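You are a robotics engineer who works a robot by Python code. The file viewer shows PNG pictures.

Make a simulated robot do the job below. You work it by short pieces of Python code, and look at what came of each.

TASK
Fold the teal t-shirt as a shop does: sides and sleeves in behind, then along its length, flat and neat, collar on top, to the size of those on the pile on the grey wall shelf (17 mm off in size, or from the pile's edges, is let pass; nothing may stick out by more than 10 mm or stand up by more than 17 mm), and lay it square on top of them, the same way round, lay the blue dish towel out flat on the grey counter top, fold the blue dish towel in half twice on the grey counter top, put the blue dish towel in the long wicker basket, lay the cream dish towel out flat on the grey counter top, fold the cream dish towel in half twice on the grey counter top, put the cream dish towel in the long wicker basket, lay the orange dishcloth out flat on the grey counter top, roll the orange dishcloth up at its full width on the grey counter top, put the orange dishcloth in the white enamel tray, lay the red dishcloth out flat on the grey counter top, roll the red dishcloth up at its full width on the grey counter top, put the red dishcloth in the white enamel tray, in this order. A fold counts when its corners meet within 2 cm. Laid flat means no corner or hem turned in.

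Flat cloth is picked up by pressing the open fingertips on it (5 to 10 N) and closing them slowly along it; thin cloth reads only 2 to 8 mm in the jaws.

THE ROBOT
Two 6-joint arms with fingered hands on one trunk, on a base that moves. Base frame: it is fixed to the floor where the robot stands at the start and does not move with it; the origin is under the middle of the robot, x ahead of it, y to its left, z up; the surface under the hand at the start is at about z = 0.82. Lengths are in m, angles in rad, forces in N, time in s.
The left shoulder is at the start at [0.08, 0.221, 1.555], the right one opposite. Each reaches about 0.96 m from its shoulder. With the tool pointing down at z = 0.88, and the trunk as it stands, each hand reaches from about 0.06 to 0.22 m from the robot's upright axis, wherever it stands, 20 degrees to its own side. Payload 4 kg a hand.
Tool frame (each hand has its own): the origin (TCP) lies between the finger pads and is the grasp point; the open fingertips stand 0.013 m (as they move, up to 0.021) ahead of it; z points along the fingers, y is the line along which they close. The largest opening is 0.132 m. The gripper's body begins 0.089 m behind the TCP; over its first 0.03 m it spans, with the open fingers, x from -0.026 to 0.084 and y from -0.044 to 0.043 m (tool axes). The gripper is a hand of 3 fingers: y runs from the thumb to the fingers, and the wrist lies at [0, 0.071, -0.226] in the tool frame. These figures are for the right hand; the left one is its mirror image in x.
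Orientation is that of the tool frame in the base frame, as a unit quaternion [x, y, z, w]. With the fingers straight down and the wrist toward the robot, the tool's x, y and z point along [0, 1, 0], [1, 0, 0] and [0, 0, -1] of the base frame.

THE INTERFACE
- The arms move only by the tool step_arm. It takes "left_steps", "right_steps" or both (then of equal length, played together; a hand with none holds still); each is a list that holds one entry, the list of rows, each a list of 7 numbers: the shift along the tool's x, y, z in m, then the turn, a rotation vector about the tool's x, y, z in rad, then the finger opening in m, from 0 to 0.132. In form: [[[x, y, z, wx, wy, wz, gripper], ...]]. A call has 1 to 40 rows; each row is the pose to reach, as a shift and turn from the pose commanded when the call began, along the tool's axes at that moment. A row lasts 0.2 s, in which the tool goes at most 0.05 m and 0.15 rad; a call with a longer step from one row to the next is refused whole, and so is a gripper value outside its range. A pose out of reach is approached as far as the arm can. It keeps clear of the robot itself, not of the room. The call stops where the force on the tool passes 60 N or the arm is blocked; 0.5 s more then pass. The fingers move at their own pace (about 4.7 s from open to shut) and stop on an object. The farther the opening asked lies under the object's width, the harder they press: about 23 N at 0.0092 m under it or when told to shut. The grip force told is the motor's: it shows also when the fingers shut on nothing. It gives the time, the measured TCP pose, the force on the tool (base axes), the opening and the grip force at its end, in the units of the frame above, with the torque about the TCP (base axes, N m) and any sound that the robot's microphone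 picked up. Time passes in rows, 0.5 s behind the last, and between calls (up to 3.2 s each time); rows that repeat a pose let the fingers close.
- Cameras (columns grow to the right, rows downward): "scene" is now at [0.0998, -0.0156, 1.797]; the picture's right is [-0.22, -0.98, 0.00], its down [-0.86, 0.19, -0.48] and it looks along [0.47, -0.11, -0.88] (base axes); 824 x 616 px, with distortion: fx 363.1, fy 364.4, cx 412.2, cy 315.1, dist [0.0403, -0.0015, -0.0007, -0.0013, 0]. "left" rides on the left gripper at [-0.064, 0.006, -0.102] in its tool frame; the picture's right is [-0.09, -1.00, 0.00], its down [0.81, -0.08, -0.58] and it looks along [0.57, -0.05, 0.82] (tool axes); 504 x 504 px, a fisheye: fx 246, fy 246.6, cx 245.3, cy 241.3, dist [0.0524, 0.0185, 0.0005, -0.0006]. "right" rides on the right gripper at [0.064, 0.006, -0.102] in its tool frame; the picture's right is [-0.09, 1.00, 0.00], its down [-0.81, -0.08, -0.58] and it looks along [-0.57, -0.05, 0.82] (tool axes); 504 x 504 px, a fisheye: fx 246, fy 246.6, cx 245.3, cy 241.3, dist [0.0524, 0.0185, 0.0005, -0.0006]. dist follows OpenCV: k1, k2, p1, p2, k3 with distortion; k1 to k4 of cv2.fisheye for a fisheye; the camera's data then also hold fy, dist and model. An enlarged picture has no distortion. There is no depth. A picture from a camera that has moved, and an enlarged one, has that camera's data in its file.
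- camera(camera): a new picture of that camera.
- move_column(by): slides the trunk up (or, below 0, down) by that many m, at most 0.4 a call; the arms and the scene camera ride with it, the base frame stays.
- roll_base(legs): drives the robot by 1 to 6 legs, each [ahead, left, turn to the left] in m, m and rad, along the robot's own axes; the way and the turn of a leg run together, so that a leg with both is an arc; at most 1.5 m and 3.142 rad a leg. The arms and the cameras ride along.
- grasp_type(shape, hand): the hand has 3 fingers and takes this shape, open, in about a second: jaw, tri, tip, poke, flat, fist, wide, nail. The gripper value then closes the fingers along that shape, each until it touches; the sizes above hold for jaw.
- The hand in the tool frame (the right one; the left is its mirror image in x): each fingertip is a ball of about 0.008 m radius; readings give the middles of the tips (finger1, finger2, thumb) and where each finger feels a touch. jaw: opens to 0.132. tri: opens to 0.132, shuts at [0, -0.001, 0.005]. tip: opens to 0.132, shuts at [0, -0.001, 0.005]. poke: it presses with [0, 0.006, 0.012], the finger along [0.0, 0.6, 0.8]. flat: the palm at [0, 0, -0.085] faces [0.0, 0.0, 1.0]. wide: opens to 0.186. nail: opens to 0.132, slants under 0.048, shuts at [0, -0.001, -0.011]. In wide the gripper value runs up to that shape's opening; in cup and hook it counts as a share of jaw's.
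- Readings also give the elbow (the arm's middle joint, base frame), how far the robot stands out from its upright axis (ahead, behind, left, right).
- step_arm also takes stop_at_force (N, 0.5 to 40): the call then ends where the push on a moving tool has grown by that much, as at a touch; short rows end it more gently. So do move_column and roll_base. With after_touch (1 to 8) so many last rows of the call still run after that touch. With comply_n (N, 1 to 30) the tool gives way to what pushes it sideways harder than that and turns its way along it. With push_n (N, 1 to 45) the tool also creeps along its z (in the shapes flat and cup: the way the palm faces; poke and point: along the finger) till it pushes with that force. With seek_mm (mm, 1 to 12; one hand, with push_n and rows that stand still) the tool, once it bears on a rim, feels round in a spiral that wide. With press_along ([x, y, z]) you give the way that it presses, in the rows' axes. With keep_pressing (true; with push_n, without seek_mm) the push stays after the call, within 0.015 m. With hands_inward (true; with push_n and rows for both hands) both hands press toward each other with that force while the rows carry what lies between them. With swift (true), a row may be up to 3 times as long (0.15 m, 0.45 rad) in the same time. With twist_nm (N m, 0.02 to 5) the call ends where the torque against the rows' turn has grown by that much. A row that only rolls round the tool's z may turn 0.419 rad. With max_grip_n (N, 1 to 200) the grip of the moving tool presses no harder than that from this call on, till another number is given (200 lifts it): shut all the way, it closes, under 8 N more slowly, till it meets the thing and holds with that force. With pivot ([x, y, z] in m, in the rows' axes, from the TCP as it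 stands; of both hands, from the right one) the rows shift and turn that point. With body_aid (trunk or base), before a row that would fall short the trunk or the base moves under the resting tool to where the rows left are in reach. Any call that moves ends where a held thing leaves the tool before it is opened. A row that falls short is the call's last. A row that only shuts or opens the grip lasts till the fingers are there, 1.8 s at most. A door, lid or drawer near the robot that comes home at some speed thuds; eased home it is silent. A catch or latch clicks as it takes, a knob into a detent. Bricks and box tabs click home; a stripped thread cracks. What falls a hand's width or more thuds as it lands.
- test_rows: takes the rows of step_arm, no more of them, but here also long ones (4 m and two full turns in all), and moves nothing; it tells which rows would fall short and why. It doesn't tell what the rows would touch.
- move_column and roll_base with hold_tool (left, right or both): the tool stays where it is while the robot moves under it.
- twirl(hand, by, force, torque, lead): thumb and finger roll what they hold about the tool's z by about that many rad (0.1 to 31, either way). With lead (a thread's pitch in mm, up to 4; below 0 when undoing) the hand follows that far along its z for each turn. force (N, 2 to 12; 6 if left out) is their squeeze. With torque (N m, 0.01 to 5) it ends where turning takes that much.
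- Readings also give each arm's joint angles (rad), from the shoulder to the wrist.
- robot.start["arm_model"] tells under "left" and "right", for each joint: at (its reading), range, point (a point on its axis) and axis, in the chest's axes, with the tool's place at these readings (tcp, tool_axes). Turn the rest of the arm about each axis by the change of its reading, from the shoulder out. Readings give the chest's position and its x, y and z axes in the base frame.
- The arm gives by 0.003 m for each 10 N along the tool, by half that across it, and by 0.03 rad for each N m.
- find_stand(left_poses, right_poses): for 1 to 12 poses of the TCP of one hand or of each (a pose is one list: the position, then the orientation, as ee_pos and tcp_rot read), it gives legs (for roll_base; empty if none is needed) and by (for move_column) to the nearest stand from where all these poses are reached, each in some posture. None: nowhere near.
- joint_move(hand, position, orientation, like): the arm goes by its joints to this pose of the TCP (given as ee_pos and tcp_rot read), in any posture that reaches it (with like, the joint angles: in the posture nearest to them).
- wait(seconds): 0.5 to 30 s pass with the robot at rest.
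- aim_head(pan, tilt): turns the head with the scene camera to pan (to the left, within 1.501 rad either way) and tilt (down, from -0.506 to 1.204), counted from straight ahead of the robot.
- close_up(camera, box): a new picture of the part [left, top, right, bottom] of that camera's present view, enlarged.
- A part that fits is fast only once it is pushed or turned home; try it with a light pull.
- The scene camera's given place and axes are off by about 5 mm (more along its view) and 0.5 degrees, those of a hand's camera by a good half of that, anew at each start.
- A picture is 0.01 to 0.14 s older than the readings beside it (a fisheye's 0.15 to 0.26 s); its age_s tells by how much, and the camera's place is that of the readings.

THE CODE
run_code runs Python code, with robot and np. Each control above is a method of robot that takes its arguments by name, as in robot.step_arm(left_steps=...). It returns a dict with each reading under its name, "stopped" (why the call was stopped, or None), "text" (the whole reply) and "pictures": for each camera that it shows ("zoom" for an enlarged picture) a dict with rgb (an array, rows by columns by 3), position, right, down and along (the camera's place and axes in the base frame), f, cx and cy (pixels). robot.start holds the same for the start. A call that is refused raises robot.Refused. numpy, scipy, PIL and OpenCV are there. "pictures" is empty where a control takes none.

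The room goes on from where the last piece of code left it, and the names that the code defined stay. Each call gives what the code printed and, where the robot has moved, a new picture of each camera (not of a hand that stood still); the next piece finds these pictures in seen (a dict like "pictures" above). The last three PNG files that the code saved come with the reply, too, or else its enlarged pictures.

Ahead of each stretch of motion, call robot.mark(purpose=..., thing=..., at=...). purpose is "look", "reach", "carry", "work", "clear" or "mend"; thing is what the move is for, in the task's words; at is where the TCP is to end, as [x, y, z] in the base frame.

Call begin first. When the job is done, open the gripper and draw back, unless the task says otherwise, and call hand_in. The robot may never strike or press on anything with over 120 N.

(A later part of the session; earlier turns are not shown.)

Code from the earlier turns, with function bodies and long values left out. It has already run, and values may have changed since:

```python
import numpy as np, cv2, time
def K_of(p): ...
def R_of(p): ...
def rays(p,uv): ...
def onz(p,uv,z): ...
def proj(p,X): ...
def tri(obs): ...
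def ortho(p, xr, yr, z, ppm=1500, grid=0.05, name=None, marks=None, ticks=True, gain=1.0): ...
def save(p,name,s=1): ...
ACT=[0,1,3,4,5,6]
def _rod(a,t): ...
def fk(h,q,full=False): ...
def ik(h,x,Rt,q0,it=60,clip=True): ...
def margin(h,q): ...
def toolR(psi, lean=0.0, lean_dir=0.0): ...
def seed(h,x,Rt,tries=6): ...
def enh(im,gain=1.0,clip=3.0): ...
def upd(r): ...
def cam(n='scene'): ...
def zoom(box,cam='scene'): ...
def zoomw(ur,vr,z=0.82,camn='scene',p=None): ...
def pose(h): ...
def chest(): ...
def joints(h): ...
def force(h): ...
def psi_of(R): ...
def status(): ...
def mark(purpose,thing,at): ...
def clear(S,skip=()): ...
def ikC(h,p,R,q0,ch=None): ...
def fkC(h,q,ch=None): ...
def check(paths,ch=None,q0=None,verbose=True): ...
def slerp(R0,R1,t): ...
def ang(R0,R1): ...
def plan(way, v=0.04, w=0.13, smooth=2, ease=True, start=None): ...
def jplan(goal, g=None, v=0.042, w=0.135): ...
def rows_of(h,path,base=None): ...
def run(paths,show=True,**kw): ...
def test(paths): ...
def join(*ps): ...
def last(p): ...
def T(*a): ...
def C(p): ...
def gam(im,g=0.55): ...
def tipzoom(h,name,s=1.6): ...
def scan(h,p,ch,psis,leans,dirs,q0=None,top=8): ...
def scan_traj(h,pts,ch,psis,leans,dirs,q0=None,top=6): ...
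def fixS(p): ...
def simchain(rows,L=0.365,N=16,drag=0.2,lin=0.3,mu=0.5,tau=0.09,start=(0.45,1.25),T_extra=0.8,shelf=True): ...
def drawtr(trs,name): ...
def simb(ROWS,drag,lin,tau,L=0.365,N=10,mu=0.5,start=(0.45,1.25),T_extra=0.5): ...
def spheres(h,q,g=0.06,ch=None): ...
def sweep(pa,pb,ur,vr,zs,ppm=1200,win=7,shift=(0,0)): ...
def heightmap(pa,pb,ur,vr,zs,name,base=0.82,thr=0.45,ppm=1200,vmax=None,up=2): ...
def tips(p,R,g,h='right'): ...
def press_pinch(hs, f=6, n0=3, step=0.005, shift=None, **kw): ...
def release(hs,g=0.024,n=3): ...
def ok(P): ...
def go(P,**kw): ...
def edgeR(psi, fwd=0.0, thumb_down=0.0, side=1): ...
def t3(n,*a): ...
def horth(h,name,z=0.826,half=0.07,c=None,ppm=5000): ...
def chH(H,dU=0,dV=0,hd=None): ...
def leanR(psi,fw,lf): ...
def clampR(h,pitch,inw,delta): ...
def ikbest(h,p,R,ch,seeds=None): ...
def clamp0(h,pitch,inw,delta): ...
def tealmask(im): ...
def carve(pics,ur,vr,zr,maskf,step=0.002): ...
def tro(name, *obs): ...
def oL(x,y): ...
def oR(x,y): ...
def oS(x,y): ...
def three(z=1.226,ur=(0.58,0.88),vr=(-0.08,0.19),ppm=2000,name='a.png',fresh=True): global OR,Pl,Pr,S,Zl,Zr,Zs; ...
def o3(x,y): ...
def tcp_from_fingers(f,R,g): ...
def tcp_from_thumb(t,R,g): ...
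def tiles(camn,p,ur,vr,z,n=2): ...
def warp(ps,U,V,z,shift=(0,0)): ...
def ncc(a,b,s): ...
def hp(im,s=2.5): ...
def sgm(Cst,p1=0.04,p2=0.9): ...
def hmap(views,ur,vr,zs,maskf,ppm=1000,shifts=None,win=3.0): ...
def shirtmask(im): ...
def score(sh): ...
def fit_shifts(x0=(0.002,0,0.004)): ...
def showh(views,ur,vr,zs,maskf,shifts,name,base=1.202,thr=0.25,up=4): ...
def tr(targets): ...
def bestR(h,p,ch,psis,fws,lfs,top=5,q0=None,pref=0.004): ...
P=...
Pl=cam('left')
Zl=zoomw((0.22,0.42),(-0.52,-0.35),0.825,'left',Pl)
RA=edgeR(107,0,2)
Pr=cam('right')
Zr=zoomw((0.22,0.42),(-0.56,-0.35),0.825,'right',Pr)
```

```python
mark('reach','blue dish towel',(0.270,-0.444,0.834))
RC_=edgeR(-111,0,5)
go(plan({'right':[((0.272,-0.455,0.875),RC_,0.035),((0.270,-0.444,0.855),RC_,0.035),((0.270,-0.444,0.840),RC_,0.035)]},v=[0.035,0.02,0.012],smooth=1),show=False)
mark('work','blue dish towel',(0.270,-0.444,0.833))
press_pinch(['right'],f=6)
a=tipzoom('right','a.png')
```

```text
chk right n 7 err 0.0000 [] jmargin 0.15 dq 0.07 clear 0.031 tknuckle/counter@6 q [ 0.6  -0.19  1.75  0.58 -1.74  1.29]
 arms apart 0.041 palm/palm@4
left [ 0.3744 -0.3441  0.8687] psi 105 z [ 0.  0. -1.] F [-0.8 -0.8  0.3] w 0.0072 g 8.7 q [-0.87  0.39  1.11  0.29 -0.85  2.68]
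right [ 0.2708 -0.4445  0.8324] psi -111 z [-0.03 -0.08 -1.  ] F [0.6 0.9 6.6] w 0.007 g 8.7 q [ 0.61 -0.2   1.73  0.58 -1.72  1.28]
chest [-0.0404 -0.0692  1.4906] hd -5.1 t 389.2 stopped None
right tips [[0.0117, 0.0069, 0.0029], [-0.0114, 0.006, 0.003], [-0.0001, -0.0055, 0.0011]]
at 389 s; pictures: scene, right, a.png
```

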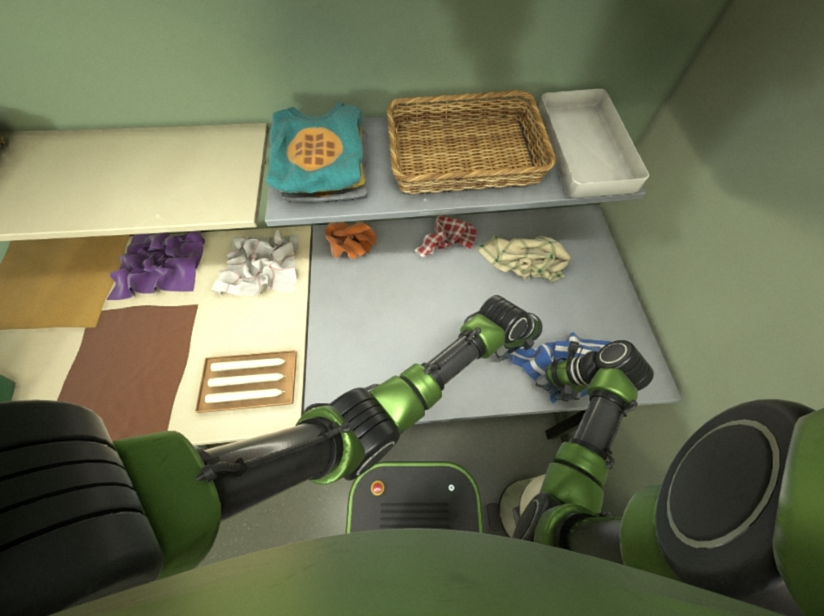

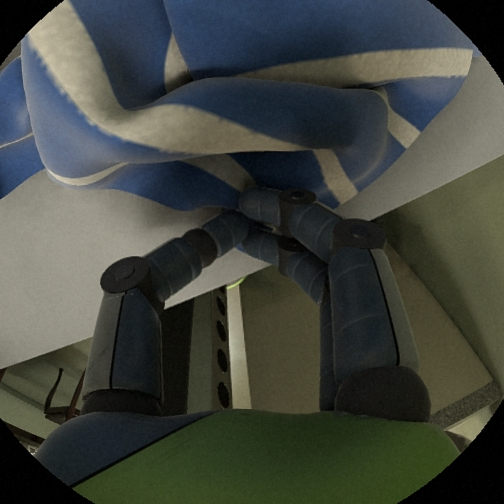

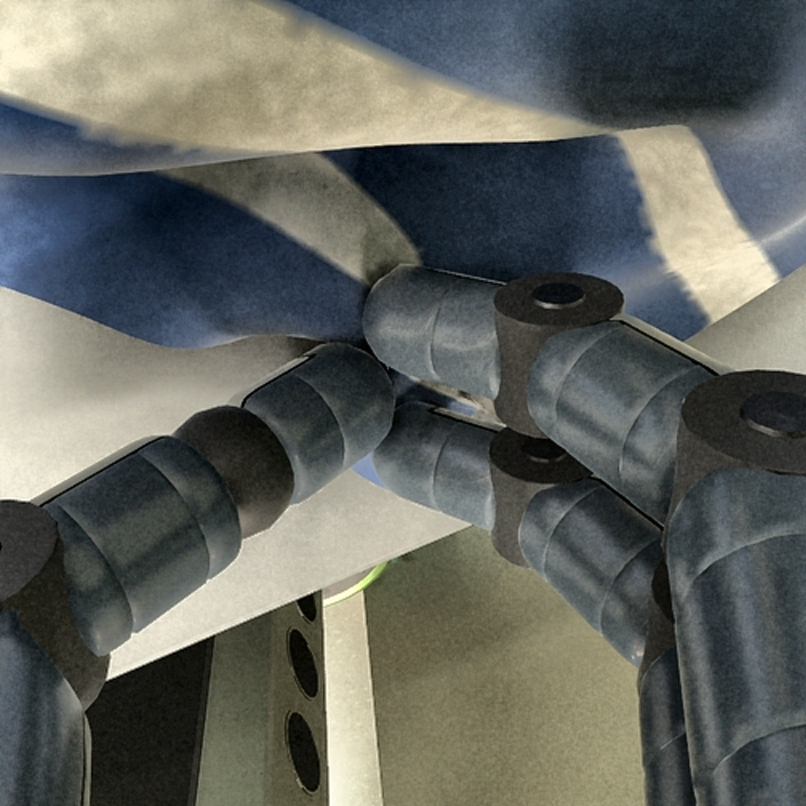

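```python
mark('carry','blue dish towel',(0.28,-0.41,0.90))
go(plan({'right':[((0.271,-0.442,0.848),RC_,0),((0.275,-0.42,0.90),leanR(-110,0,0),0)],'left':[((0.38,-0.335,0.878),None,0),((0.42,-0.30,0.91),None,0)]},v=[0.008,0.025],smooth=1))
a=tipzoom('right','a.png')
```

```text
chk right n 6 err 0.0001 [] jmargin 0.12 dq 0.05 clear 0.027 tknuckle/counter@0 q [ 0.59 -0.21  1.92  0.69 -1.89  1.4 ]
 chk left n 6 err 0.0001 [] jmargin 0.34 dq 0.05 clear 0.067 tknuckle/counter@0 q [-0.74  0.36  1.27  0.35 -1.02  2.58]
 arms apart 0.047 palm/palm@0
STOPPED: stopped in row 5 (right hand): the held thing left the tool; the commanded pose is now the measured one
left [ 0.4106 -0.3093  0.9019] psi 105 z [ 0.  0. -1.] F [-0.7 -0.7 -0.1] w 0.0072 g 8.5 q [-0.77  0.35  1.26  0.34 -0.99  2.6 ]
right [ 0.2732 -0.425   0.8846] psi -110 z [-0.01 -0.02 -1.  ] F [1.1 0.9 0. ] w 0.0 g 3.3 q [ 0.6  -0.22  1.88  0.66 -1.86  1.36]
chest [-0.04   -0.0695  1.4906] hd -5.1 t 390.7 stopped stopped in row 5 (right hand): the held thing left the tool; the commanded pose is now the measured one
at 391 s; pictures: scene, right, left, a.png
```

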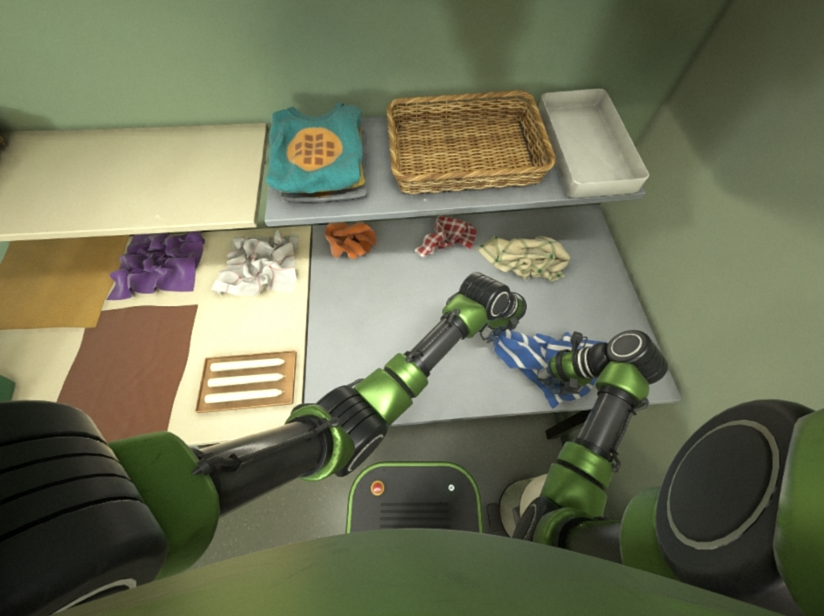

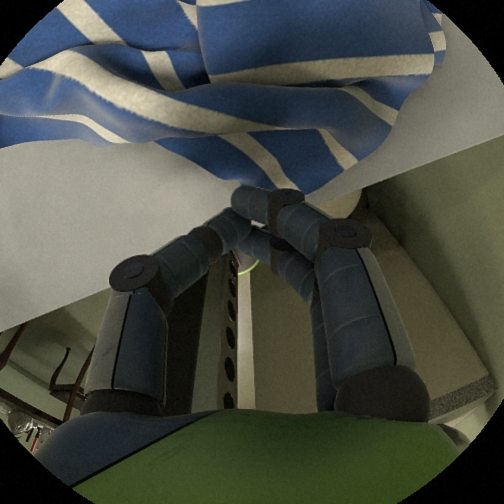

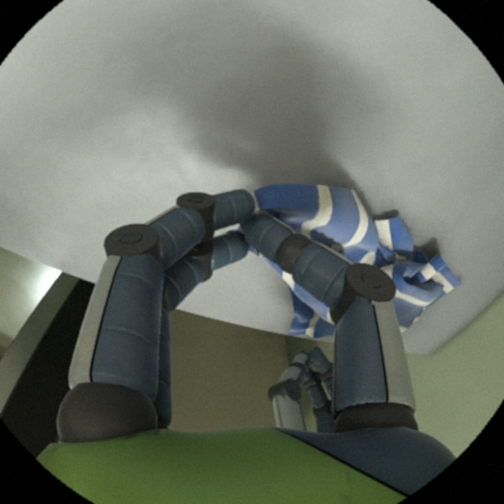

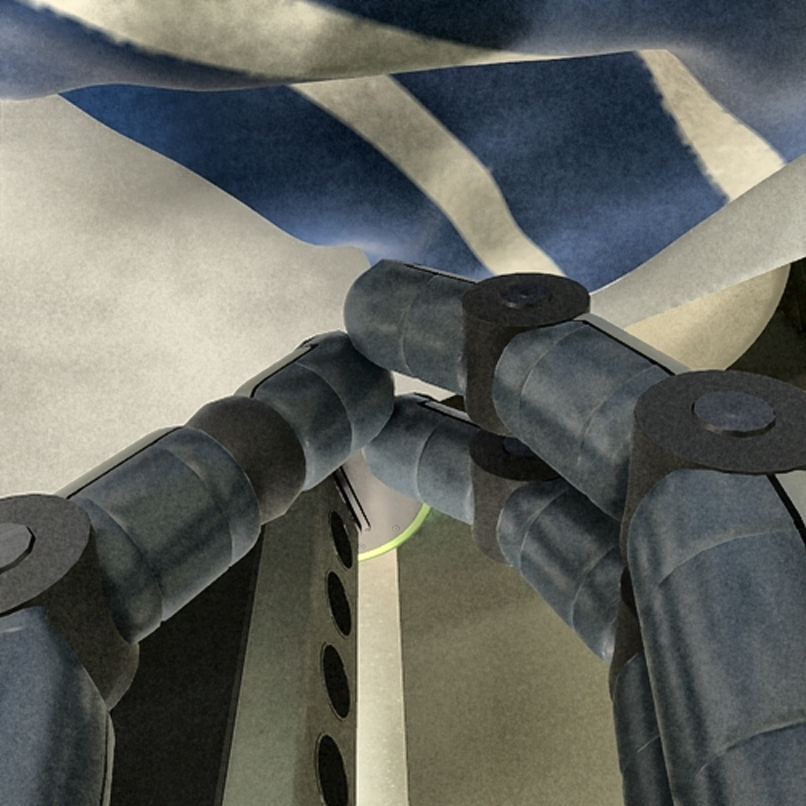

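```python
mark('mend','blue dish towel',(0.262,-0.45,0.875))
go(plan({'right':[((0.258,-0.45,0.88),leanR(-111,0,-2),0.04)]},v=0.006,smooth=1),show=False)
Pr=cam('right'); Pl=cam('left'); S=cam()
Zr=zoomw((0.21,0.32),(-0.50,-0.39),0.825,'right',Pr); ortho(Zr,(0.20,0.34),(-0.53,-0.38),0.824,4500,grid=0.02,name='a.png')
Zl=zoomw((0.21,0.32),(-0.50,-0.39),0.825,'left',Pl); save(enh(Zl['rgb'],clip=2),'b.png',1.5)
Zs=zoomw((0.21,0.32),(-0.52,-0.38),0.825,p=S); ortho(Zs,(0.20,0.34),(-0.53,-0.38),0.824,4500,grid=0.02,name='c.png')
```

```text
chk right n 6 err 0.0001 [] jmargin 0.13 dq 0.02 clear 0.074 tknuckle/counter@5 q [ 0.69 -0.21  1.87  0.64 -1.88  1.29]
 arms apart 0.086 palm/palm@0
at 393 s; pictures: scene, right, a.png, b.png, c.png
```

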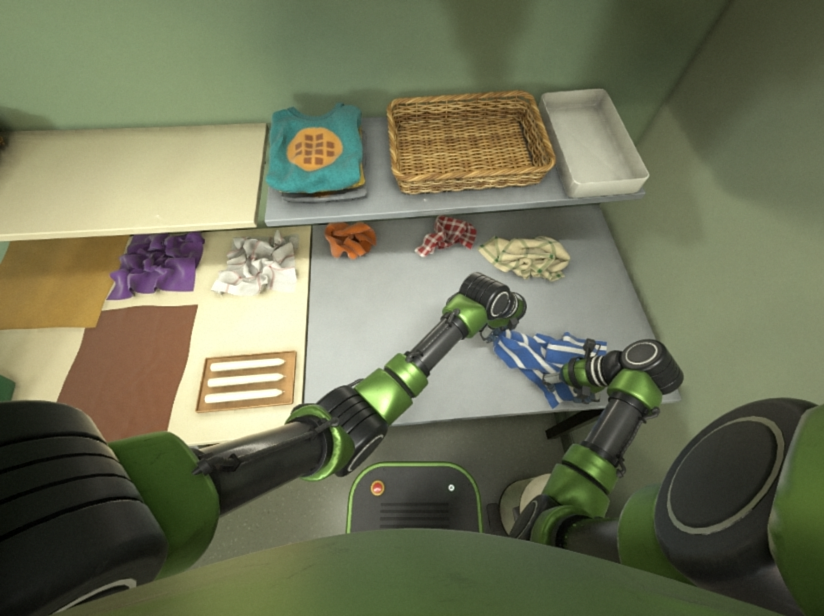

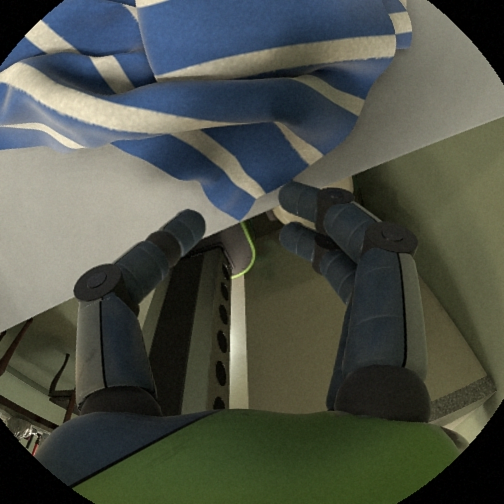

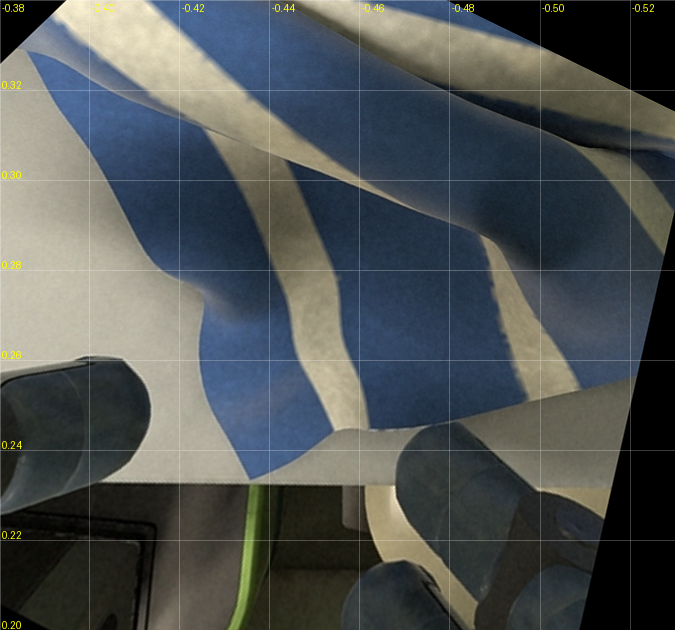

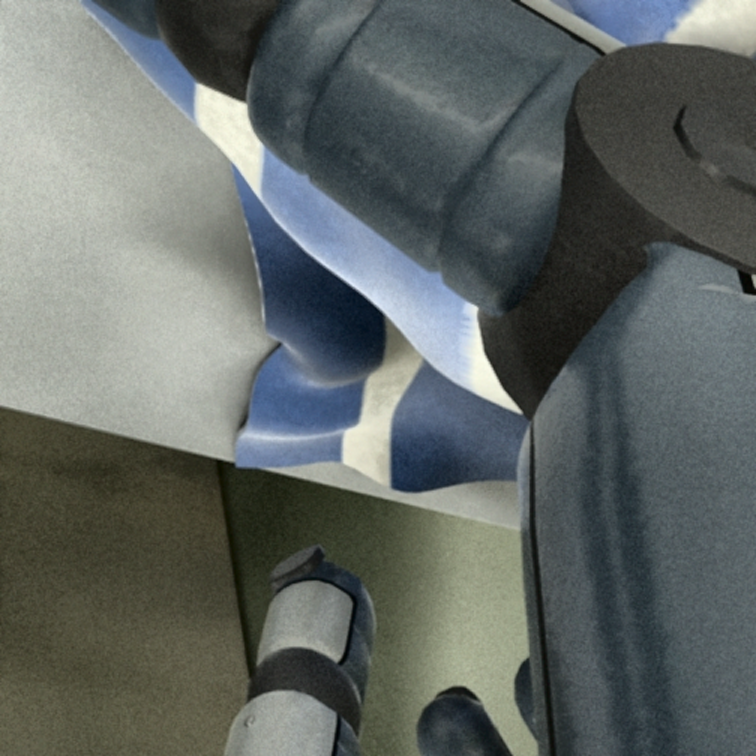

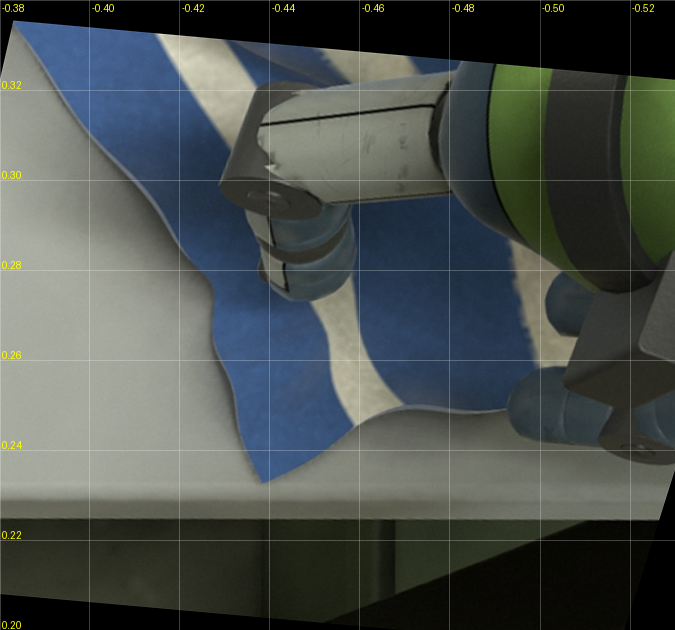

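```python
mark('mend','blue dish towel',(0.265,-0.455,0.833))
RC_=edgeR(-122,0,1.2)
go(plan({'right':[((0.265,-0.455,0.856),RC_,0.035),((0.265,-0.455,0.839),RC_,0.035)]},v=[0.02,0.012],smooth=1),show=False)
press_pinch(['right'],f=7,step=0.004)
a=tipzoom('right','a.png')
```

```text
chk right n 4 err 0.0001 [] jmargin 0.17 dq 0.10 clear 0.034 tknuckle/counter@3 q [ 0.7  -0.2   1.74  0.66 -1.69  1.37]
 arms apart 0.111 palm/palm@0
left [ 0.4104 -0.3091  0.9018] psi 105 z [ 0.  0. -1.] F [-0.2 -0.7  0.2] w 0.0072 g 8.9 q [-0.77  0.36  1.25  0.34 -0.99  2.6 ]
right [ 0.2656 -0.4557  0.8325] psi -122 z [-0.01 -0.02 -1.  ] F [0.6 1.  5.8] w 0.0096 g 8.8 q [ 0.7  -0.21  1.72  0.66 -1.67  1.35]
chest [-0.0405 -0.069   1.4906] hd -5.1 t 398.8 stopped None
right tips [[0.0124, 0.0084, 0.0023], [-0.0127, 0.0085, 0.0027], [0.0005, -0.0084, 0.0014]]
at 399 s; pictures: scene, right, a.png
```

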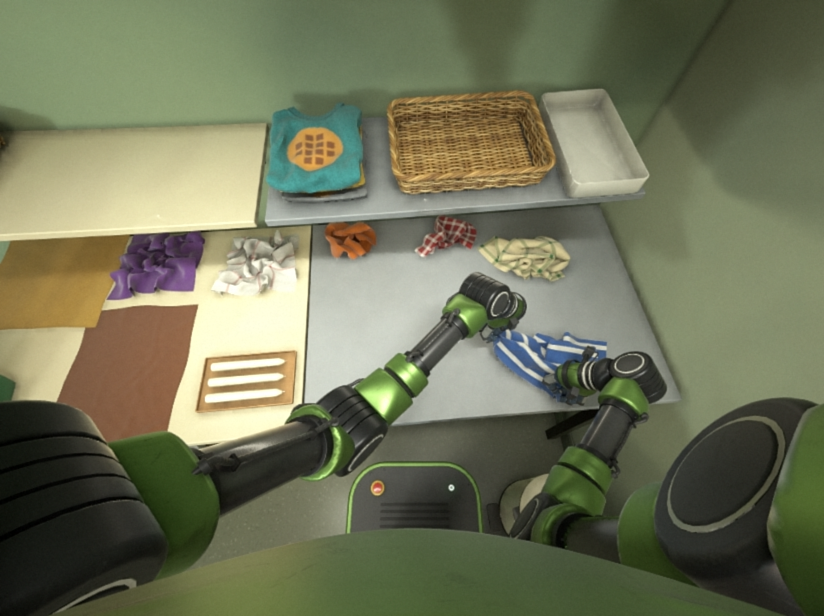

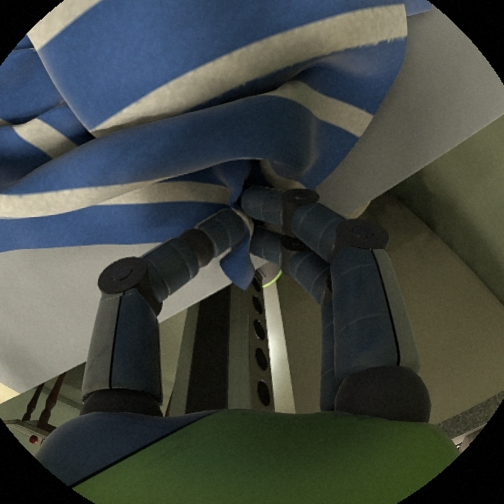

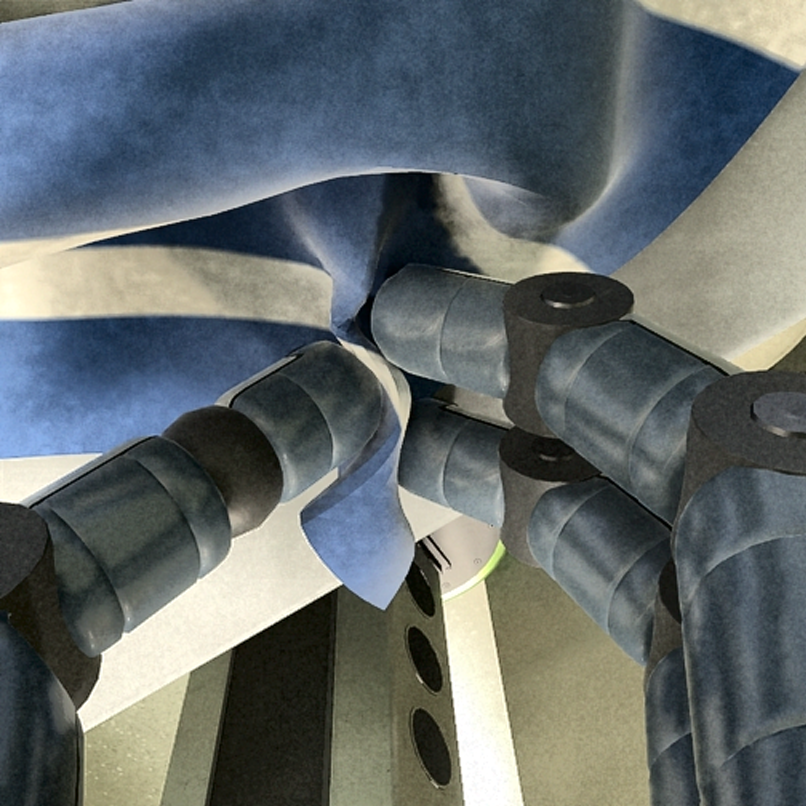

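```python
ch=chest()
for pl_,pr_ in (((0.47,-0.45,1.21),(0.32,-0.58,1.21)),((0.49,-0.38,1.21),(0.35,-0.53,1.21))):
    bestR('left',pl_,ch,(60,80,100),(0,15,30),(-45,-30,-15),top=3)
    bestR('right',pr_,ch,(-100,-120,-140,-160),(0,15,30,45),(-45,-30,-15,0,15),top=4)
```

```text
left (0.47, -0.45, 1.21) 0.39 60 0 -15 [-0.73  0.96  1.03  0.83 -1.53  1.98] 0.066 fknuckle/tray
   left (0.47, -0.45, 1.21) 0.39 80 0 -15 [-0.74  0.89  1.17  0.69 -1.38  2.32] 0.079 cam/basket
   left (0.47, -0.45, 1.21) 0.37 60 15 -15 [-0.79  0.84  1.27  0.62 -1.49  1.95] 0.074 fknuckle/tray
   right (0.32, -0.58, 1.21) 0.17 -160 45 15 [ 1.2   0.11  2.14  1.57 -1.65  2.24] 0.060 wrist/rwall
   right (0.32, -0.58, 1.21) 0.13 -160 30 0 [ 1.07  0.16  2.32  1.21 -1.76  2.29] 0.099 cam/rwall
   right (0.32, -0.58, 1.21) 0.09 -160 45 0 [ 1.18  0.03  2.29  1.43 -1.59  2.08] 0.099 cam/rwall
   right (0.32, -0.58, 1.21) 0.07 -160 30 15 [ 1.12  0.23  2.16  1.39 -1.8   2.43] 0.054 wrist/rwall
   left (0.49, -0.38, 1.21) 0.39 80 0 -15 [-0.64  0.79  1.36  0.75 -1.51  2.32] 0.064 fknuckle/shelf
   left (0.49, -0.38, 1.21) 0.37 80 15 -15 [-0.71  0.68  1.55  0.55 -1.43  2.24] 0.071 fknuckle/shelf
   left (0.49, -0.38, 1.21) 0.34 100 15 -15 [-0.74  0.64  1.61  0.36 -1.29  2.57] 0.084 fknuckle/shelf
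   right (0.35, -0.53, 1.21) 0.15 -160 30 15 [ 0.99  0.16  2.26  1.3  -1.72  2.48] 0.104 wrist/rwall
   right (0.35, -0.53, 1.21) 0.12 -160 45 15 [ 1.07  0.03  2.25  1.49 -1.55  2.26] 0.110 wrist/rwall
   right (0.35, -0.53, 1.21) 0.08 -140 45 15 [ 1.07  0.09  2.19  1.61 -1.74  2.  ] 0.088 wrist/rwall
   right (0.35, -0.53, 1.21) 0.04 -140 45 0 [ 1.03  0.01  2.34  1.42 -1.7   1.87] 0.134 wrist/rwall
at 399 s; pictures: none, as the robot has not moved
```

```python
for H in (1.49,1.584):
  print('H',H)
  for pr_ in ((0.34,-0.55,1.21),(0.40,-0.53,1.21),(0.45,-0.53,1.21)):
    bestR('right',pr_,chH(H),(-120,-135,-150),(0,15,30),(-30,-15,0,15),top=2)
```

```text
H 1.49
   right (0.34, -0.55, 1.21) 0.09 -150 30 0 [ 0.99  0.15  2.34  1.22 -1.8   2.2 ] 0.124 wrist/rwall
   right (0.34, -0.55, 1.21) 0.05 -150 30 15 [ 1.04  0.22  2.18  1.42 -1.82  2.34] 0.073 wrist/rwall
   right (0.4, -0.53, 1.21) 0.16 -150 30 15 [ 0.88  0.25  2.14  1.3  -1.71  2.35] 0.093 wrist/rwall
   right (0.4, -0.53, 1.21) 0.16 -150 30 0 [ 0.81  0.19  2.29  1.08 -1.7   2.24] 0.144 tknuckle/tray
   right (0.45, -0.53, 1.21) 0.26 -150 30 0 [ 0.7   0.26  2.19  1.   -1.62  2.24] 0.097 tknuckle/tray
   right (0.45, -0.53, 1.21) 0.23 -150 30 15 [ 0.78  0.31  2.04  1.23 -1.64  2.33] 0.093 wrist/rwall
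H 1.584
   right (0.34, -0.55, 1.21) 0.20 -150 30 0 [ 0.99 -0.02  2.21  1.17 -1.69  1.92] 0.124 wrist/rwall
   right (0.34, -0.55, 1.21) 0.16 -150 15 -15 [ 0.76 -0.01  2.33  0.72 -1.73  1.97] 0.163 cam/rwall
   right (0.4, -0.53, 1.21) 0.29 -150 30 0 [ 0.81  0.02  2.16  1.07 -1.55  1.97] 0.144 tknuckle/tray
   right (0.4, -0.53, 1.21) 0.24 -150 15 -15 [ 0.59  0.06  2.24  0.61 -1.64  2.06] 0.127 tknuckle/tray
   right (0.45, -0.53, 1.21) 0.34 -150 15 -15 [ 0.51  0.16  2.12  0.56 -1.59  2.1 ] 0.078 tknuckle/tray
   right (0.45, -0.53, 1.21) 0.33 -150 30 0 [ 0.7   0.1   2.06  1.01 -1.47  2.  ] 0.097 tknuckle/tray
at 399 s; pictures: none, as the robot has not moved
```

```python
for H in (1.49,1.584):
  print('H',H)
  for pr_,pl_ in (((0.31,-0.60,1.20),(0.50,-0.53,1.20)),((0.31,-0.52,1.20),(0.50,-0.45,1.20)),((0.31,-0.20,1.20),(0.50,-0.14,1.20))):
    o=bestR('right',pr_,chH(H),(-120,-135,-150,-165),(0,15,30,45),(-45,-30,-15,0,15),top=2,pref=0.002)
    o2=bestR('left',pl_,chH(H),(60,80,100),(0,15,30),(-45,-30,-15,0),top=1)
    if o and o2:
        qR=ikC('right',pr_,leanR(*o[0][1:4]),joints('right'),chH(H))[0]; qL=ikC('left',pl_,leanR(*o2[0][1:4]),joints('left'),chH(H))[0]
        r_=check({'right':[(np.array(pr_),leanR(*o[0][1:4]),0)],'left':[(np.array(pl_),leanR(*o2[0][1:4]),0)]},ch=chH(H),q0={'right':qR,'left':qL},verbose=False); print('     apart',r_['apart'])
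```

```text
H 1.49
   right (0.31, -0.6, 1.2) 0.28 -165 45 15 [ 1.25  0.13  2.09  1.56 -1.64  2.27] 0.045 wrist/rwall
   right (0.31, -0.6, 1.2) 0.23 -165 45 0 [ 1.22  0.04  2.24  1.43 -1.57  2.1 ] 0.078 cam/rwall
   left (0.5, -0.53, 1.2) 0.39 100 0 -15 [-0.82  1.14  0.63  0.53 -0.96  2.55] 0.061 tknuckle/tray
     apart (np.float64(0.1489822099774572), 'palm/tknuckle@0')
   right (0.31, -0.52, 1.2) 0.19 -150 45 15 [ 1.18 -0.01  2.27  1.62 -1.72  2.11] 0.108 wrist/rwall
   right (0.31, -0.52, 1.2) 0.15 -165 30 15 [ 1.08  0.07  2.34  1.32 -1.75  2.52] 0.120 wrist/rwall
   left (0.5, -0.45, 1.2) 0.45 80 0 0 [-0.77  1.14  0.7   0.53 -1.39  2.28] 0.058 fknuckle/tray
     apart (np.float64(0.13847000598980108), 'palm/tknuckle@0')
   right (0.31, -0.2, 1.2) 0.04 -165 15 -45 [-1.02 -0.    2.43 -1.07 -1.82  2.86] 0.205 tknuckle/shelf
   right (0.31, -0.2, 1.2) 0.00 -150 15 -45 [-0.98  0.02  2.47 -0.9  -1.89  2.64] 0.207 tknuckle/shelf
   left (0.5, -0.14, 1.2) 0.33 100 0 -30 [-0.17  0.37  1.95  1.06 -1.56  2.49] 0.037 cam/basket
     apart (np.float64(0.07746969291493447), 'upper/wrist@0')
H 1.584
   right (0.31, -0.6, 1.2) 0.36 -165 45 0 [ 1.22 -0.08  2.07  1.44 -1.53  1.81] 0.078 cam/rwall
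   right (0.31, -0.6, 1.2) 0.33 -165 30 0 [ 1.12 -0.    2.14  1.17 -1.62  2.02] 0.078 cam/rwall
   left (0.5, -0.53, 1.2) 0.37 80 15 -15 [-0.85  1.01  0.61  0.6  -0.84  2.  ] 0.050 fknuckle/tray
     apart (np.float64(0.11728869739497967), 'palm/tknuckle@0')
   right (0.31, -0.52, 1.2) 0.34 -165 45 15 [ 1.18 -0.18  2.13  1.52 -1.57  2.  ] 0.125 wrist/rwall
   right (0.31, -0.52, 1.2) 0.28 -165 30 15 [ 1.08 -0.08  2.19  1.28 -1.66  2.22] 0.120 wrist/rwall
   left (0.5, -0.45, 1.2) 0.44 80 0 0 [-0.77  1.12  0.48  0.57 -1.18  2.14] 0.058 fknuckle/tray
     apart (np.float64(0.1378111892365833), 'palm/tknuckle@0')
   right (0.31, -0.2, 1.2) 0.13 -135 15 -45 [-0.93 -0.15  2.34 -0.66 -1.74  2.66] 0.213 tknuckle/shelf
   right (0.31, -0.2, 1.2) 0.09 -135 30 -45 [-1.05 -0.3   2.37 -0.84 -1.49  2.78] 0.220 tknuckle/shelf
   left (0.5, -0.14, 1.2) 0.39 100 15 0 [-0.44  0.28  1.96  0.41 -1.55  2.31] 0.075 tknuckle/shelf
     apart (np.float64(0.03161401299186442), 'fore/hand@0')
at 399 s; pictures: none, as the robot has not moved
```

```python
mark('carry','blue dish towel',(0.32,-0.58,1.2))
way={'right':[((0.268,-0.460,0.85),RC_,0),((0.285,-0.50,0.93),leanR(-135,12,0),0),((0.31,-0.56,1.08),leanR(-152,30,4),0),((0.32,-0.58,1.205),leanR(-162,42,8),0)],
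     'left':[((0.412,-0.318,0.905),None,0),((0.44,-0.385,0.96),leanR(98,8,-6),0),((0.48,-0.465,1.09),leanR(90,14,-12),0),((0.50,-0.50,1.205),leanR(85,12,-15),0)]}
P=plan(way,v=[0.01,0.025,0.03,0.03],smooth=2); go(P)
upd(robot.wait(seconds=0.5))
S=cam(); Pl=cam('left'); Pr=cam('right')
Zs=zoom([540,200,760,420]); save(enh(Zs['rgb'],clip=1.5),'a.png',1.3)
```

```text
chk right n 18 err 0.0001 [] jmargin 0.24 dq 0.09 clear 0.030 tknuckle/counter@0 q [ 1.18  0.09  2.22  1.45 -1.63  2.22]
 chk left n 18 err 0.0001 [] jmargin 0.40 dq 0.05 clear 0.035 cam/tray@12 q [-0.82  0.96  1.    0.5  -1.13  2.29]
 arms apart 0.109 palm/tknuckle@11
left [ 0.5003 -0.4996  1.2049] psi 84 z [ 0.2  -0.25 -0.95] F [-1.1 -1.5 -0.5] w 0.0062 g 9.8 q [-0.82  0.94  1.04  0.5  -1.15  2.3 ]
right [ 0.3207 -0.5803  1.2025] psi -159 z [ 0.66  0.13 -0.74] F [ 0.8  0.1 -0.6] w 0.0053 g 9.1 q [ 1.18  0.08  2.23  1.46 -1.64  2.22]
chest [-0.0394 -0.0712  1.4906] hd -5.1 t 403.4 stopped None
at 404 s; pictures: scene, right, left, a.png
```

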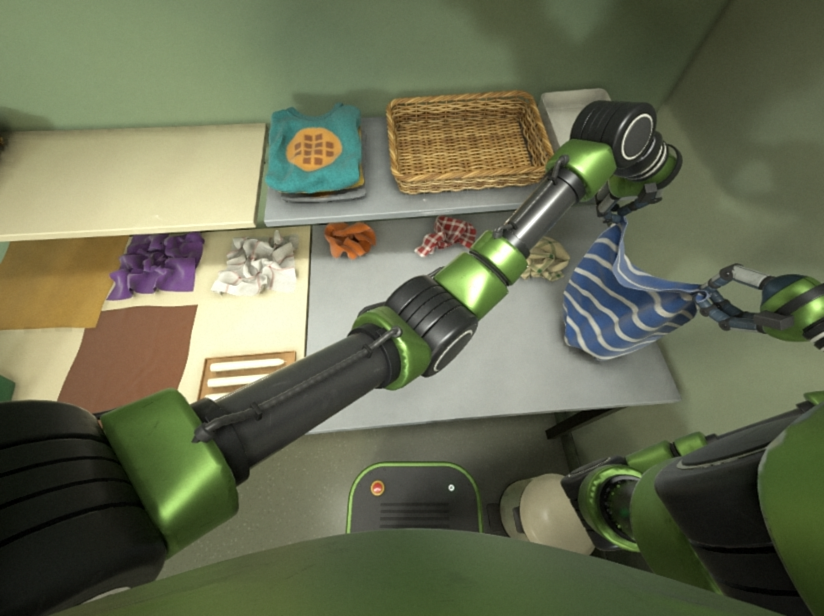

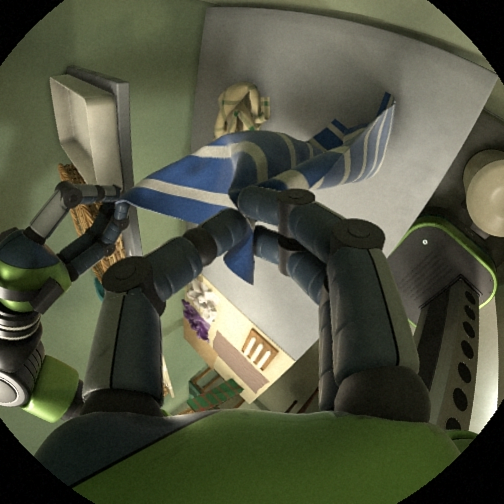

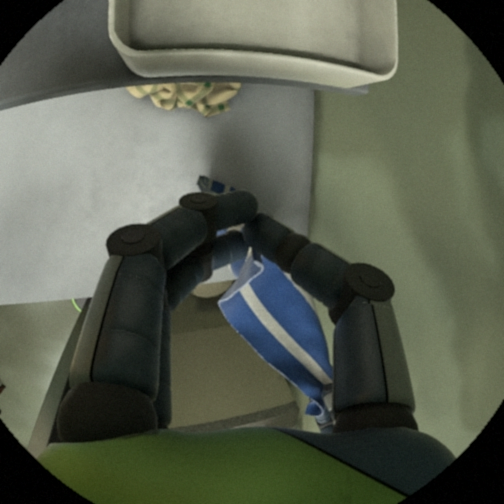

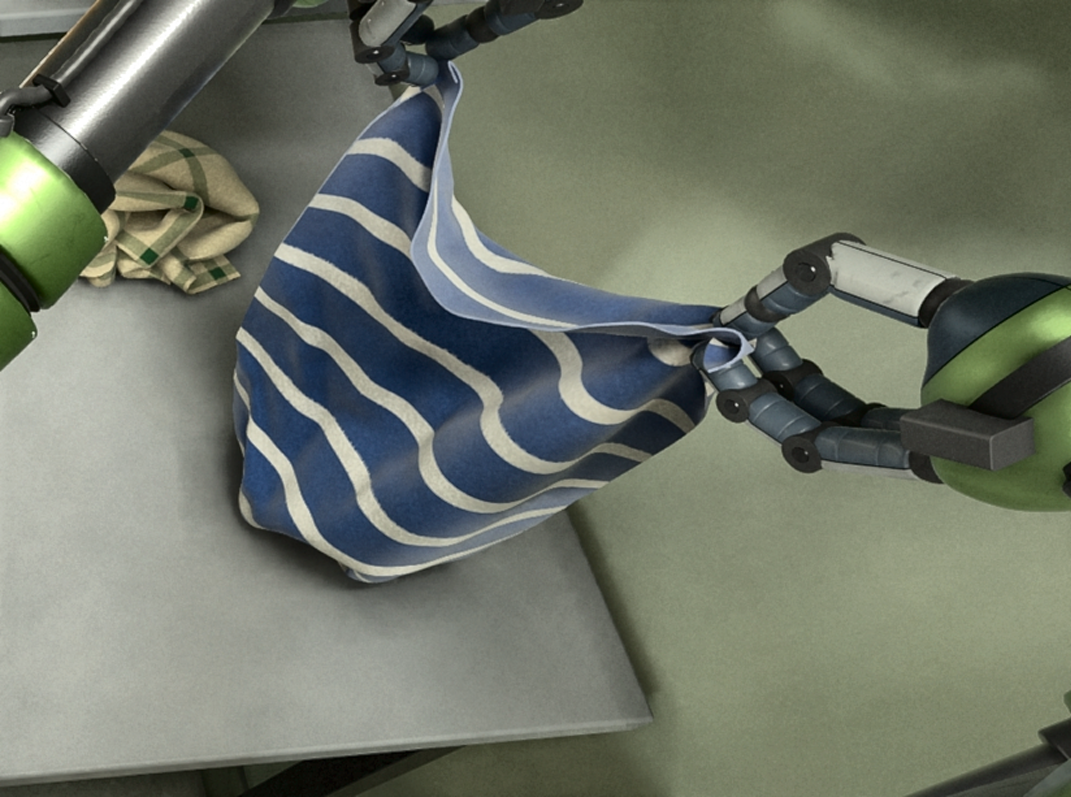

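```python
X=T((Zs,(428,292),1.3),(Pl,(221,304),1)); print(X)
A_=pose('left')[0]; C_=pose('right')[0]
print(np.linalg.norm(A_-C_), np.linalg.norm(X[0]-A_),np.linalg.norm(X[0]-C_))
Zr=zoom([280,70,420,210],'right'); save(enh(Zr['rgb'],clip=2),'a.png',1.6)
Zl=zoom([170,150,350,430],'left'); save(enh(Zl['rgb'],clip=2),'b.png',1.6)
```

```text
(array([ 0.401 , -0.4975,  1.1347]), array([0.0042, 0.0042]))
0.19687000787321568 0.12161572700811786 0.13369589414707117
at 404 s; pictures: a.png, b.png
```

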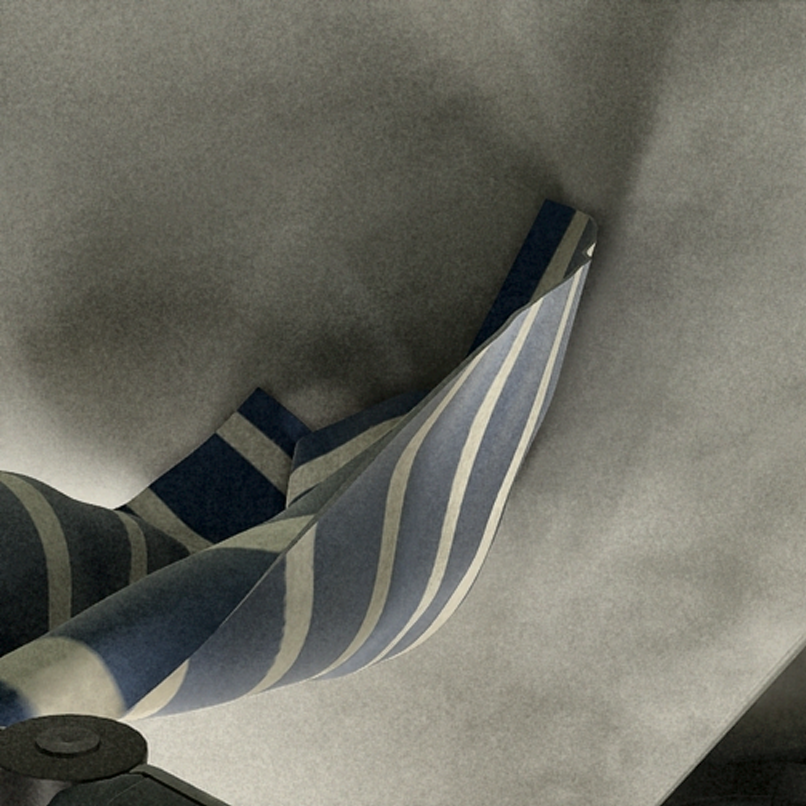

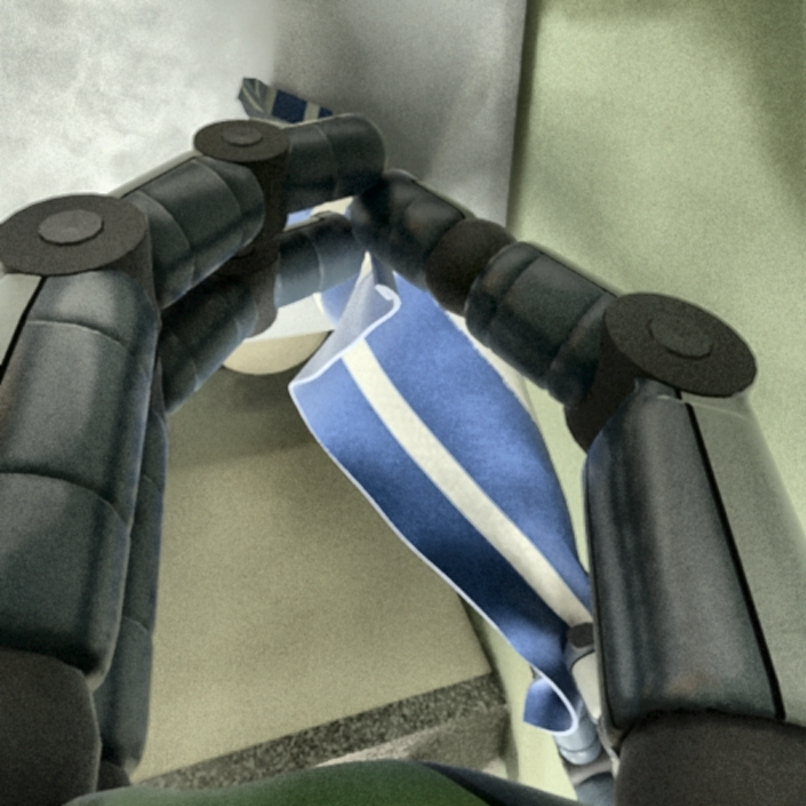

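```python
way={'right':[((0.302,-0.572,1.195),leanR(-162,42,8),0),((0.285,-0.47,1.10),leanR(-150,28,4),0),((0.275,-0.34,1.0),leanR(-138,10,2),0),((0.272,-0.20,0.925),leanR(-128,2,2),0),((0.274,-0.07,0.88),leanR(-122,0,5),0),((0.277,0.045,0.865),leanR(-118,0,8),0)],
     'left':[((0.512,-0.470,1.195),leanR(85,16,-15),0),((0.510,-0.40,1.10),leanR(84,22,-12),0),((0.510,-0.30,1.0),leanR(80,22,-10),0),((0.513,-0.18,0.925),leanR(74,14,-8),0),((0.517,-0.065,0.88),leanR(68,8,-6),0),((0.520,0.045,0.865),leanR(64,6,-5),0)]}
P=plan(way,v=[0.015,0.035,0.035,0.035,0.03,0.025],smooth=2); r_=check(P); print(ok(P))
```

```text
chk right n 27 err 0.0001 [] jmargin 0.15 dq 0.16 clear 0.054 fknuckle/counter@26 q [-0.92 -0.12  1.7   0.32 -0.81  2.79]
 chk left n 27 err 0.0001 [] jmargin 0.28 dq 0.07 clear 0.011 wrist/shelf@25 q [ 0.06  0.25  1.28  0.72 -1.72  1.14]
 arms apart 0.083 upper/wrist@26
right hand would fall short: row 10, 11, 12, 13, 14, 15, 16, 17, 18, 19, 20, 21, 22, 23, 24, 25, 26, 27 (row 10: the arm would meet the robot's body; short by 0.016 m and 0.035 rad; another posture of the arm reaches the last pose; with body_aid the robot looks for a place from which the rows are in reach)
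left fingertips at the last pose, as now bent (base frame): [[0.501, 0.197, 0.862], [0.478, 0.203, 0.858], [0.487, 0.189, 0.862]]
right fingertips at the last pose, as now bent (base frame): [
False
at 404 s; pictures: scene
```

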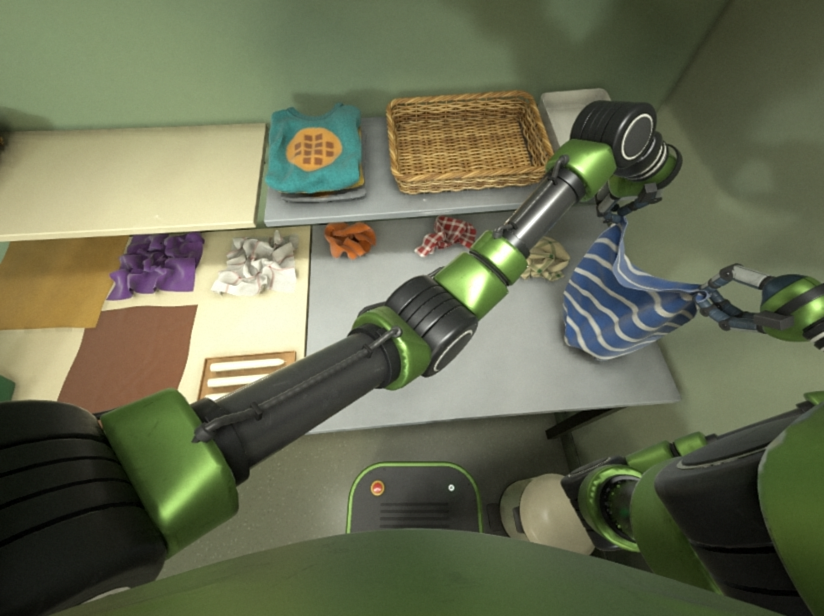

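```python
def qpath(P,h,every=1,ch=None):
    q=joints(h)
    for i,(p,R,g_) in enumerate(P[h]):
        q,e=ikC(h,p,R,q,ch)
        if i%every==0: print(i+1,p.round(2),q[ACT].round(2),'%.3f'%e)
way['right']=[((0.302,-0.572,1.195),leanR(-162,42,8),0),((0.29,-0.49,1.08),leanR(-152,16,0),0),((0.28,-0.37,0.98),leanR(-138,0,-2),0),((0.274,-0.22,0.92),leanR(-126,-3,-2),0),((0.274,-0.07,0.88),leanR(-120,0,5),0),((0.277,0.045,0.865),leanR(-116,0,10),0)]
way['left']=[((0.512,-0.470,1.195),leanR(85,16,-15),0),((0.512,-0.41,1.08),leanR(84,24,-12),0),((0.510,-0.32,0.98),leanR(80,24,-10),0),((0.513,-0.20,0.92),leanR(74,18,-8),0),((0.517,-0.065,0.88),leanR(68,12,-6),0),((0.520,0.045,0.865),leanR(64,10,-5),0)]
P=plan(way,v=[0.015,0.035,0.035,0.035,0.03,0.025],smooth=2); r_=check(P); print(ok(P)); qpath(P,'right',2)
```

```text
chk right n 28 err 0.0001 [] jmargin 0.20 dq 0.13 clear 0.052 fknuckle/counter@27 q [-0.9  -0.13  1.7   0.4  -0.79  2.69]
 chk left n 28 err 0.0001 [] jmargin 0.33 dq 0.07 clear 0.019 cam/shelf@8 q [ 0.06  0.21  1.34  0.71 -1.68  1.11]
 arms apart 0.085 fore/palm@27
True
1 [ 0.32 -0.58  1.2 ] [ 1.18  0.08  2.23  1.45 -1.64  2.22] 0.000
3 [ 0.31 -0.57  1.19] [ 1.2   0.04  2.26  1.46 -1.67  2.2 ] 0.000
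5 [ 0.3  -0.54  1.15] [ 1.12 -0.05  2.32  1.29 -1.75  2.13] 0.000
7 [ 0.29 -0.5   1.09] [ 0.95 -0.16  2.36  1.03 -1.77  2.04] 0.000
9 [ 0.29 -0.45  1.05] [ 0.76 -0.26  2.36  0.84 -1.74  1.99] 0.000
11 [ 0.28 -0.4   1.  ] [ 0.54 -0.33  2.32  0.69 -1.67  2.  ] 0.000
13 [ 0.28 -0.34  0.97] [ 0.29 -0.39  2.27  0.59 -1.56  2.07] 0.000
15 [ 0.28 -0.28  0.94] [ 0.04 -0.42  2.22  0.54 -1.42  2.18] 0.000
17 [ 0.27 -0.22  0.92] [-0.22 -0.41  2.14  0.49 -1.3   2.31] 0.000
19 [ 0.27 -0.16  0.9 ] [-0.41 -0.39  2.07  0.47 -1.16  2.42] 0.000
21 [ 0.27 -0.1   0.89] [-0.58 -0.35  1.99  0.44 -1.03  2.51] 0.000
23 [ 0.27 -0.05  0.88] [-0.72 -0.28  1.89  0.42 -0.93  2.59] 0.000
25 [ 0.28 -0.    0.87] [-0.82 -0.21  1.8   0.41 -0.86  2.66] 0.000
27 [0.28 0.04 0.87] [-0.89 -0.14  1.71  0.4  -0.8   2.69] 0.000
at 404 s; pictures: scene
```

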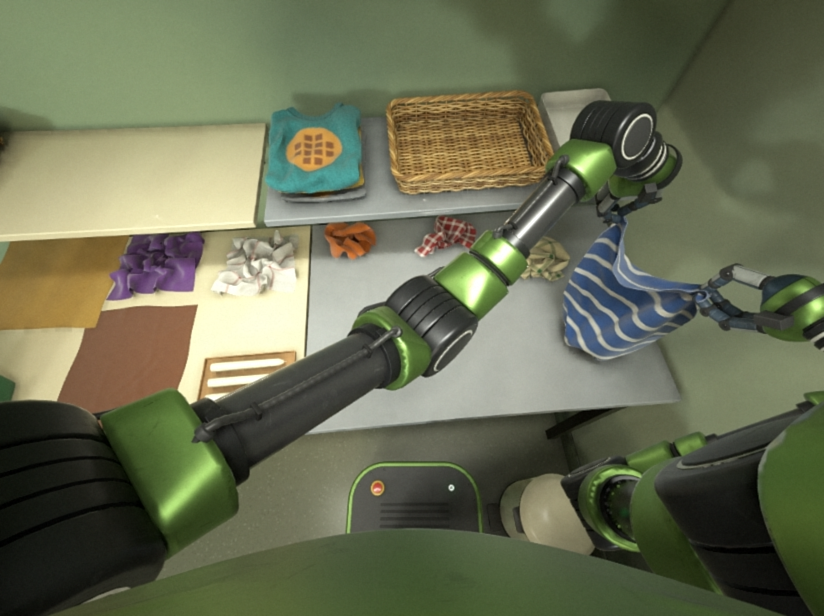

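```python
way['right']=[((0.302,-0.568,1.195),leanR(-162,42,8),0),((0.292,-0.46,1.08),leanR(-152,12,-2),0),((0.28,-0.335,0.98),leanR(-138,-2,-3),0),((0.274,-0.195,0.92),leanR(-126,-3,-2),0),((0.274,-0.07,0.88),leanR(-120,0,5),0),((0.277,0.045,0.865),leanR(-116,0,10),0)]
way['left']=[((0.512,-0.462,1.195),leanR(85,16,-15),0),((0.512,-0.365,1.08),leanR(84,24,-12),0),((0.510,-0.268,0.98),leanR(80,24,-10),0),((0.513,-0.16,0.92),leanR(74,18,-8),0),((0.517,-0.058,0.88),leanR(68,12,-6),0),((0.520,0.045,0.865),leanR(64,10,-5),0)]
P=plan(way,v=[0.015,0.035,0.035,0.035,0.03,0.025],smooth=2)
mark('work','blue dish towel',(0.277,0.045,0.865))
go(P)
S=cam(); Zs=zoomw((0.22,0.6),(-0.45,0.12),0.825,p=S); ortho(Zs,(0.2,0.62),(-0.48,0.14),0.823,1900,name='a.png')
```

```text
chk right n 28 err 0.0001 [] jmargin 0.14 dq 0.15 clear 0.052 fknuckle/counter@27 q [-0.9  -0.13  1.7   0.4  -0.79  2.69]
 chk left n 28 err 0.0001 [] jmargin 0.33 dq 0.08 clear 0.019 cam/shelf@9 q [ 0.06  0.21  1.34  0.71 -1.68  1.11]
 arms apart 0.085 fore/palm@27
STOPPED: stopped in row 28 (left hand): the held thing left the tool; the commanded pose is now the measured one
left [0.5224 0.039  0.8644] psi 64 z [ 0.18 -0.1  -0.98] F [-0.4 -1.2  0. ] w 0.0 g 7.9 q [ 0.04  0.2   1.35  0.72 -1.66  1.12]
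right [0.2785 0.0402 0.8663] psi -117 z [-0.    0.17 -0.99] F [ 1.1 -0.3  0.8] w 0.0053 g 9.2 q [-0.89 -0.14  1.72  0.4  -0.81  2.7 ]
chest [-0.0392 -0.0667  1.4906] hd -5.1 t 409.9 stopped stopped in row 28 (left hand): the held thing left the tool; the commanded pose is now the measured one
at 410 s; pictures: scene, right, left, a.png
```

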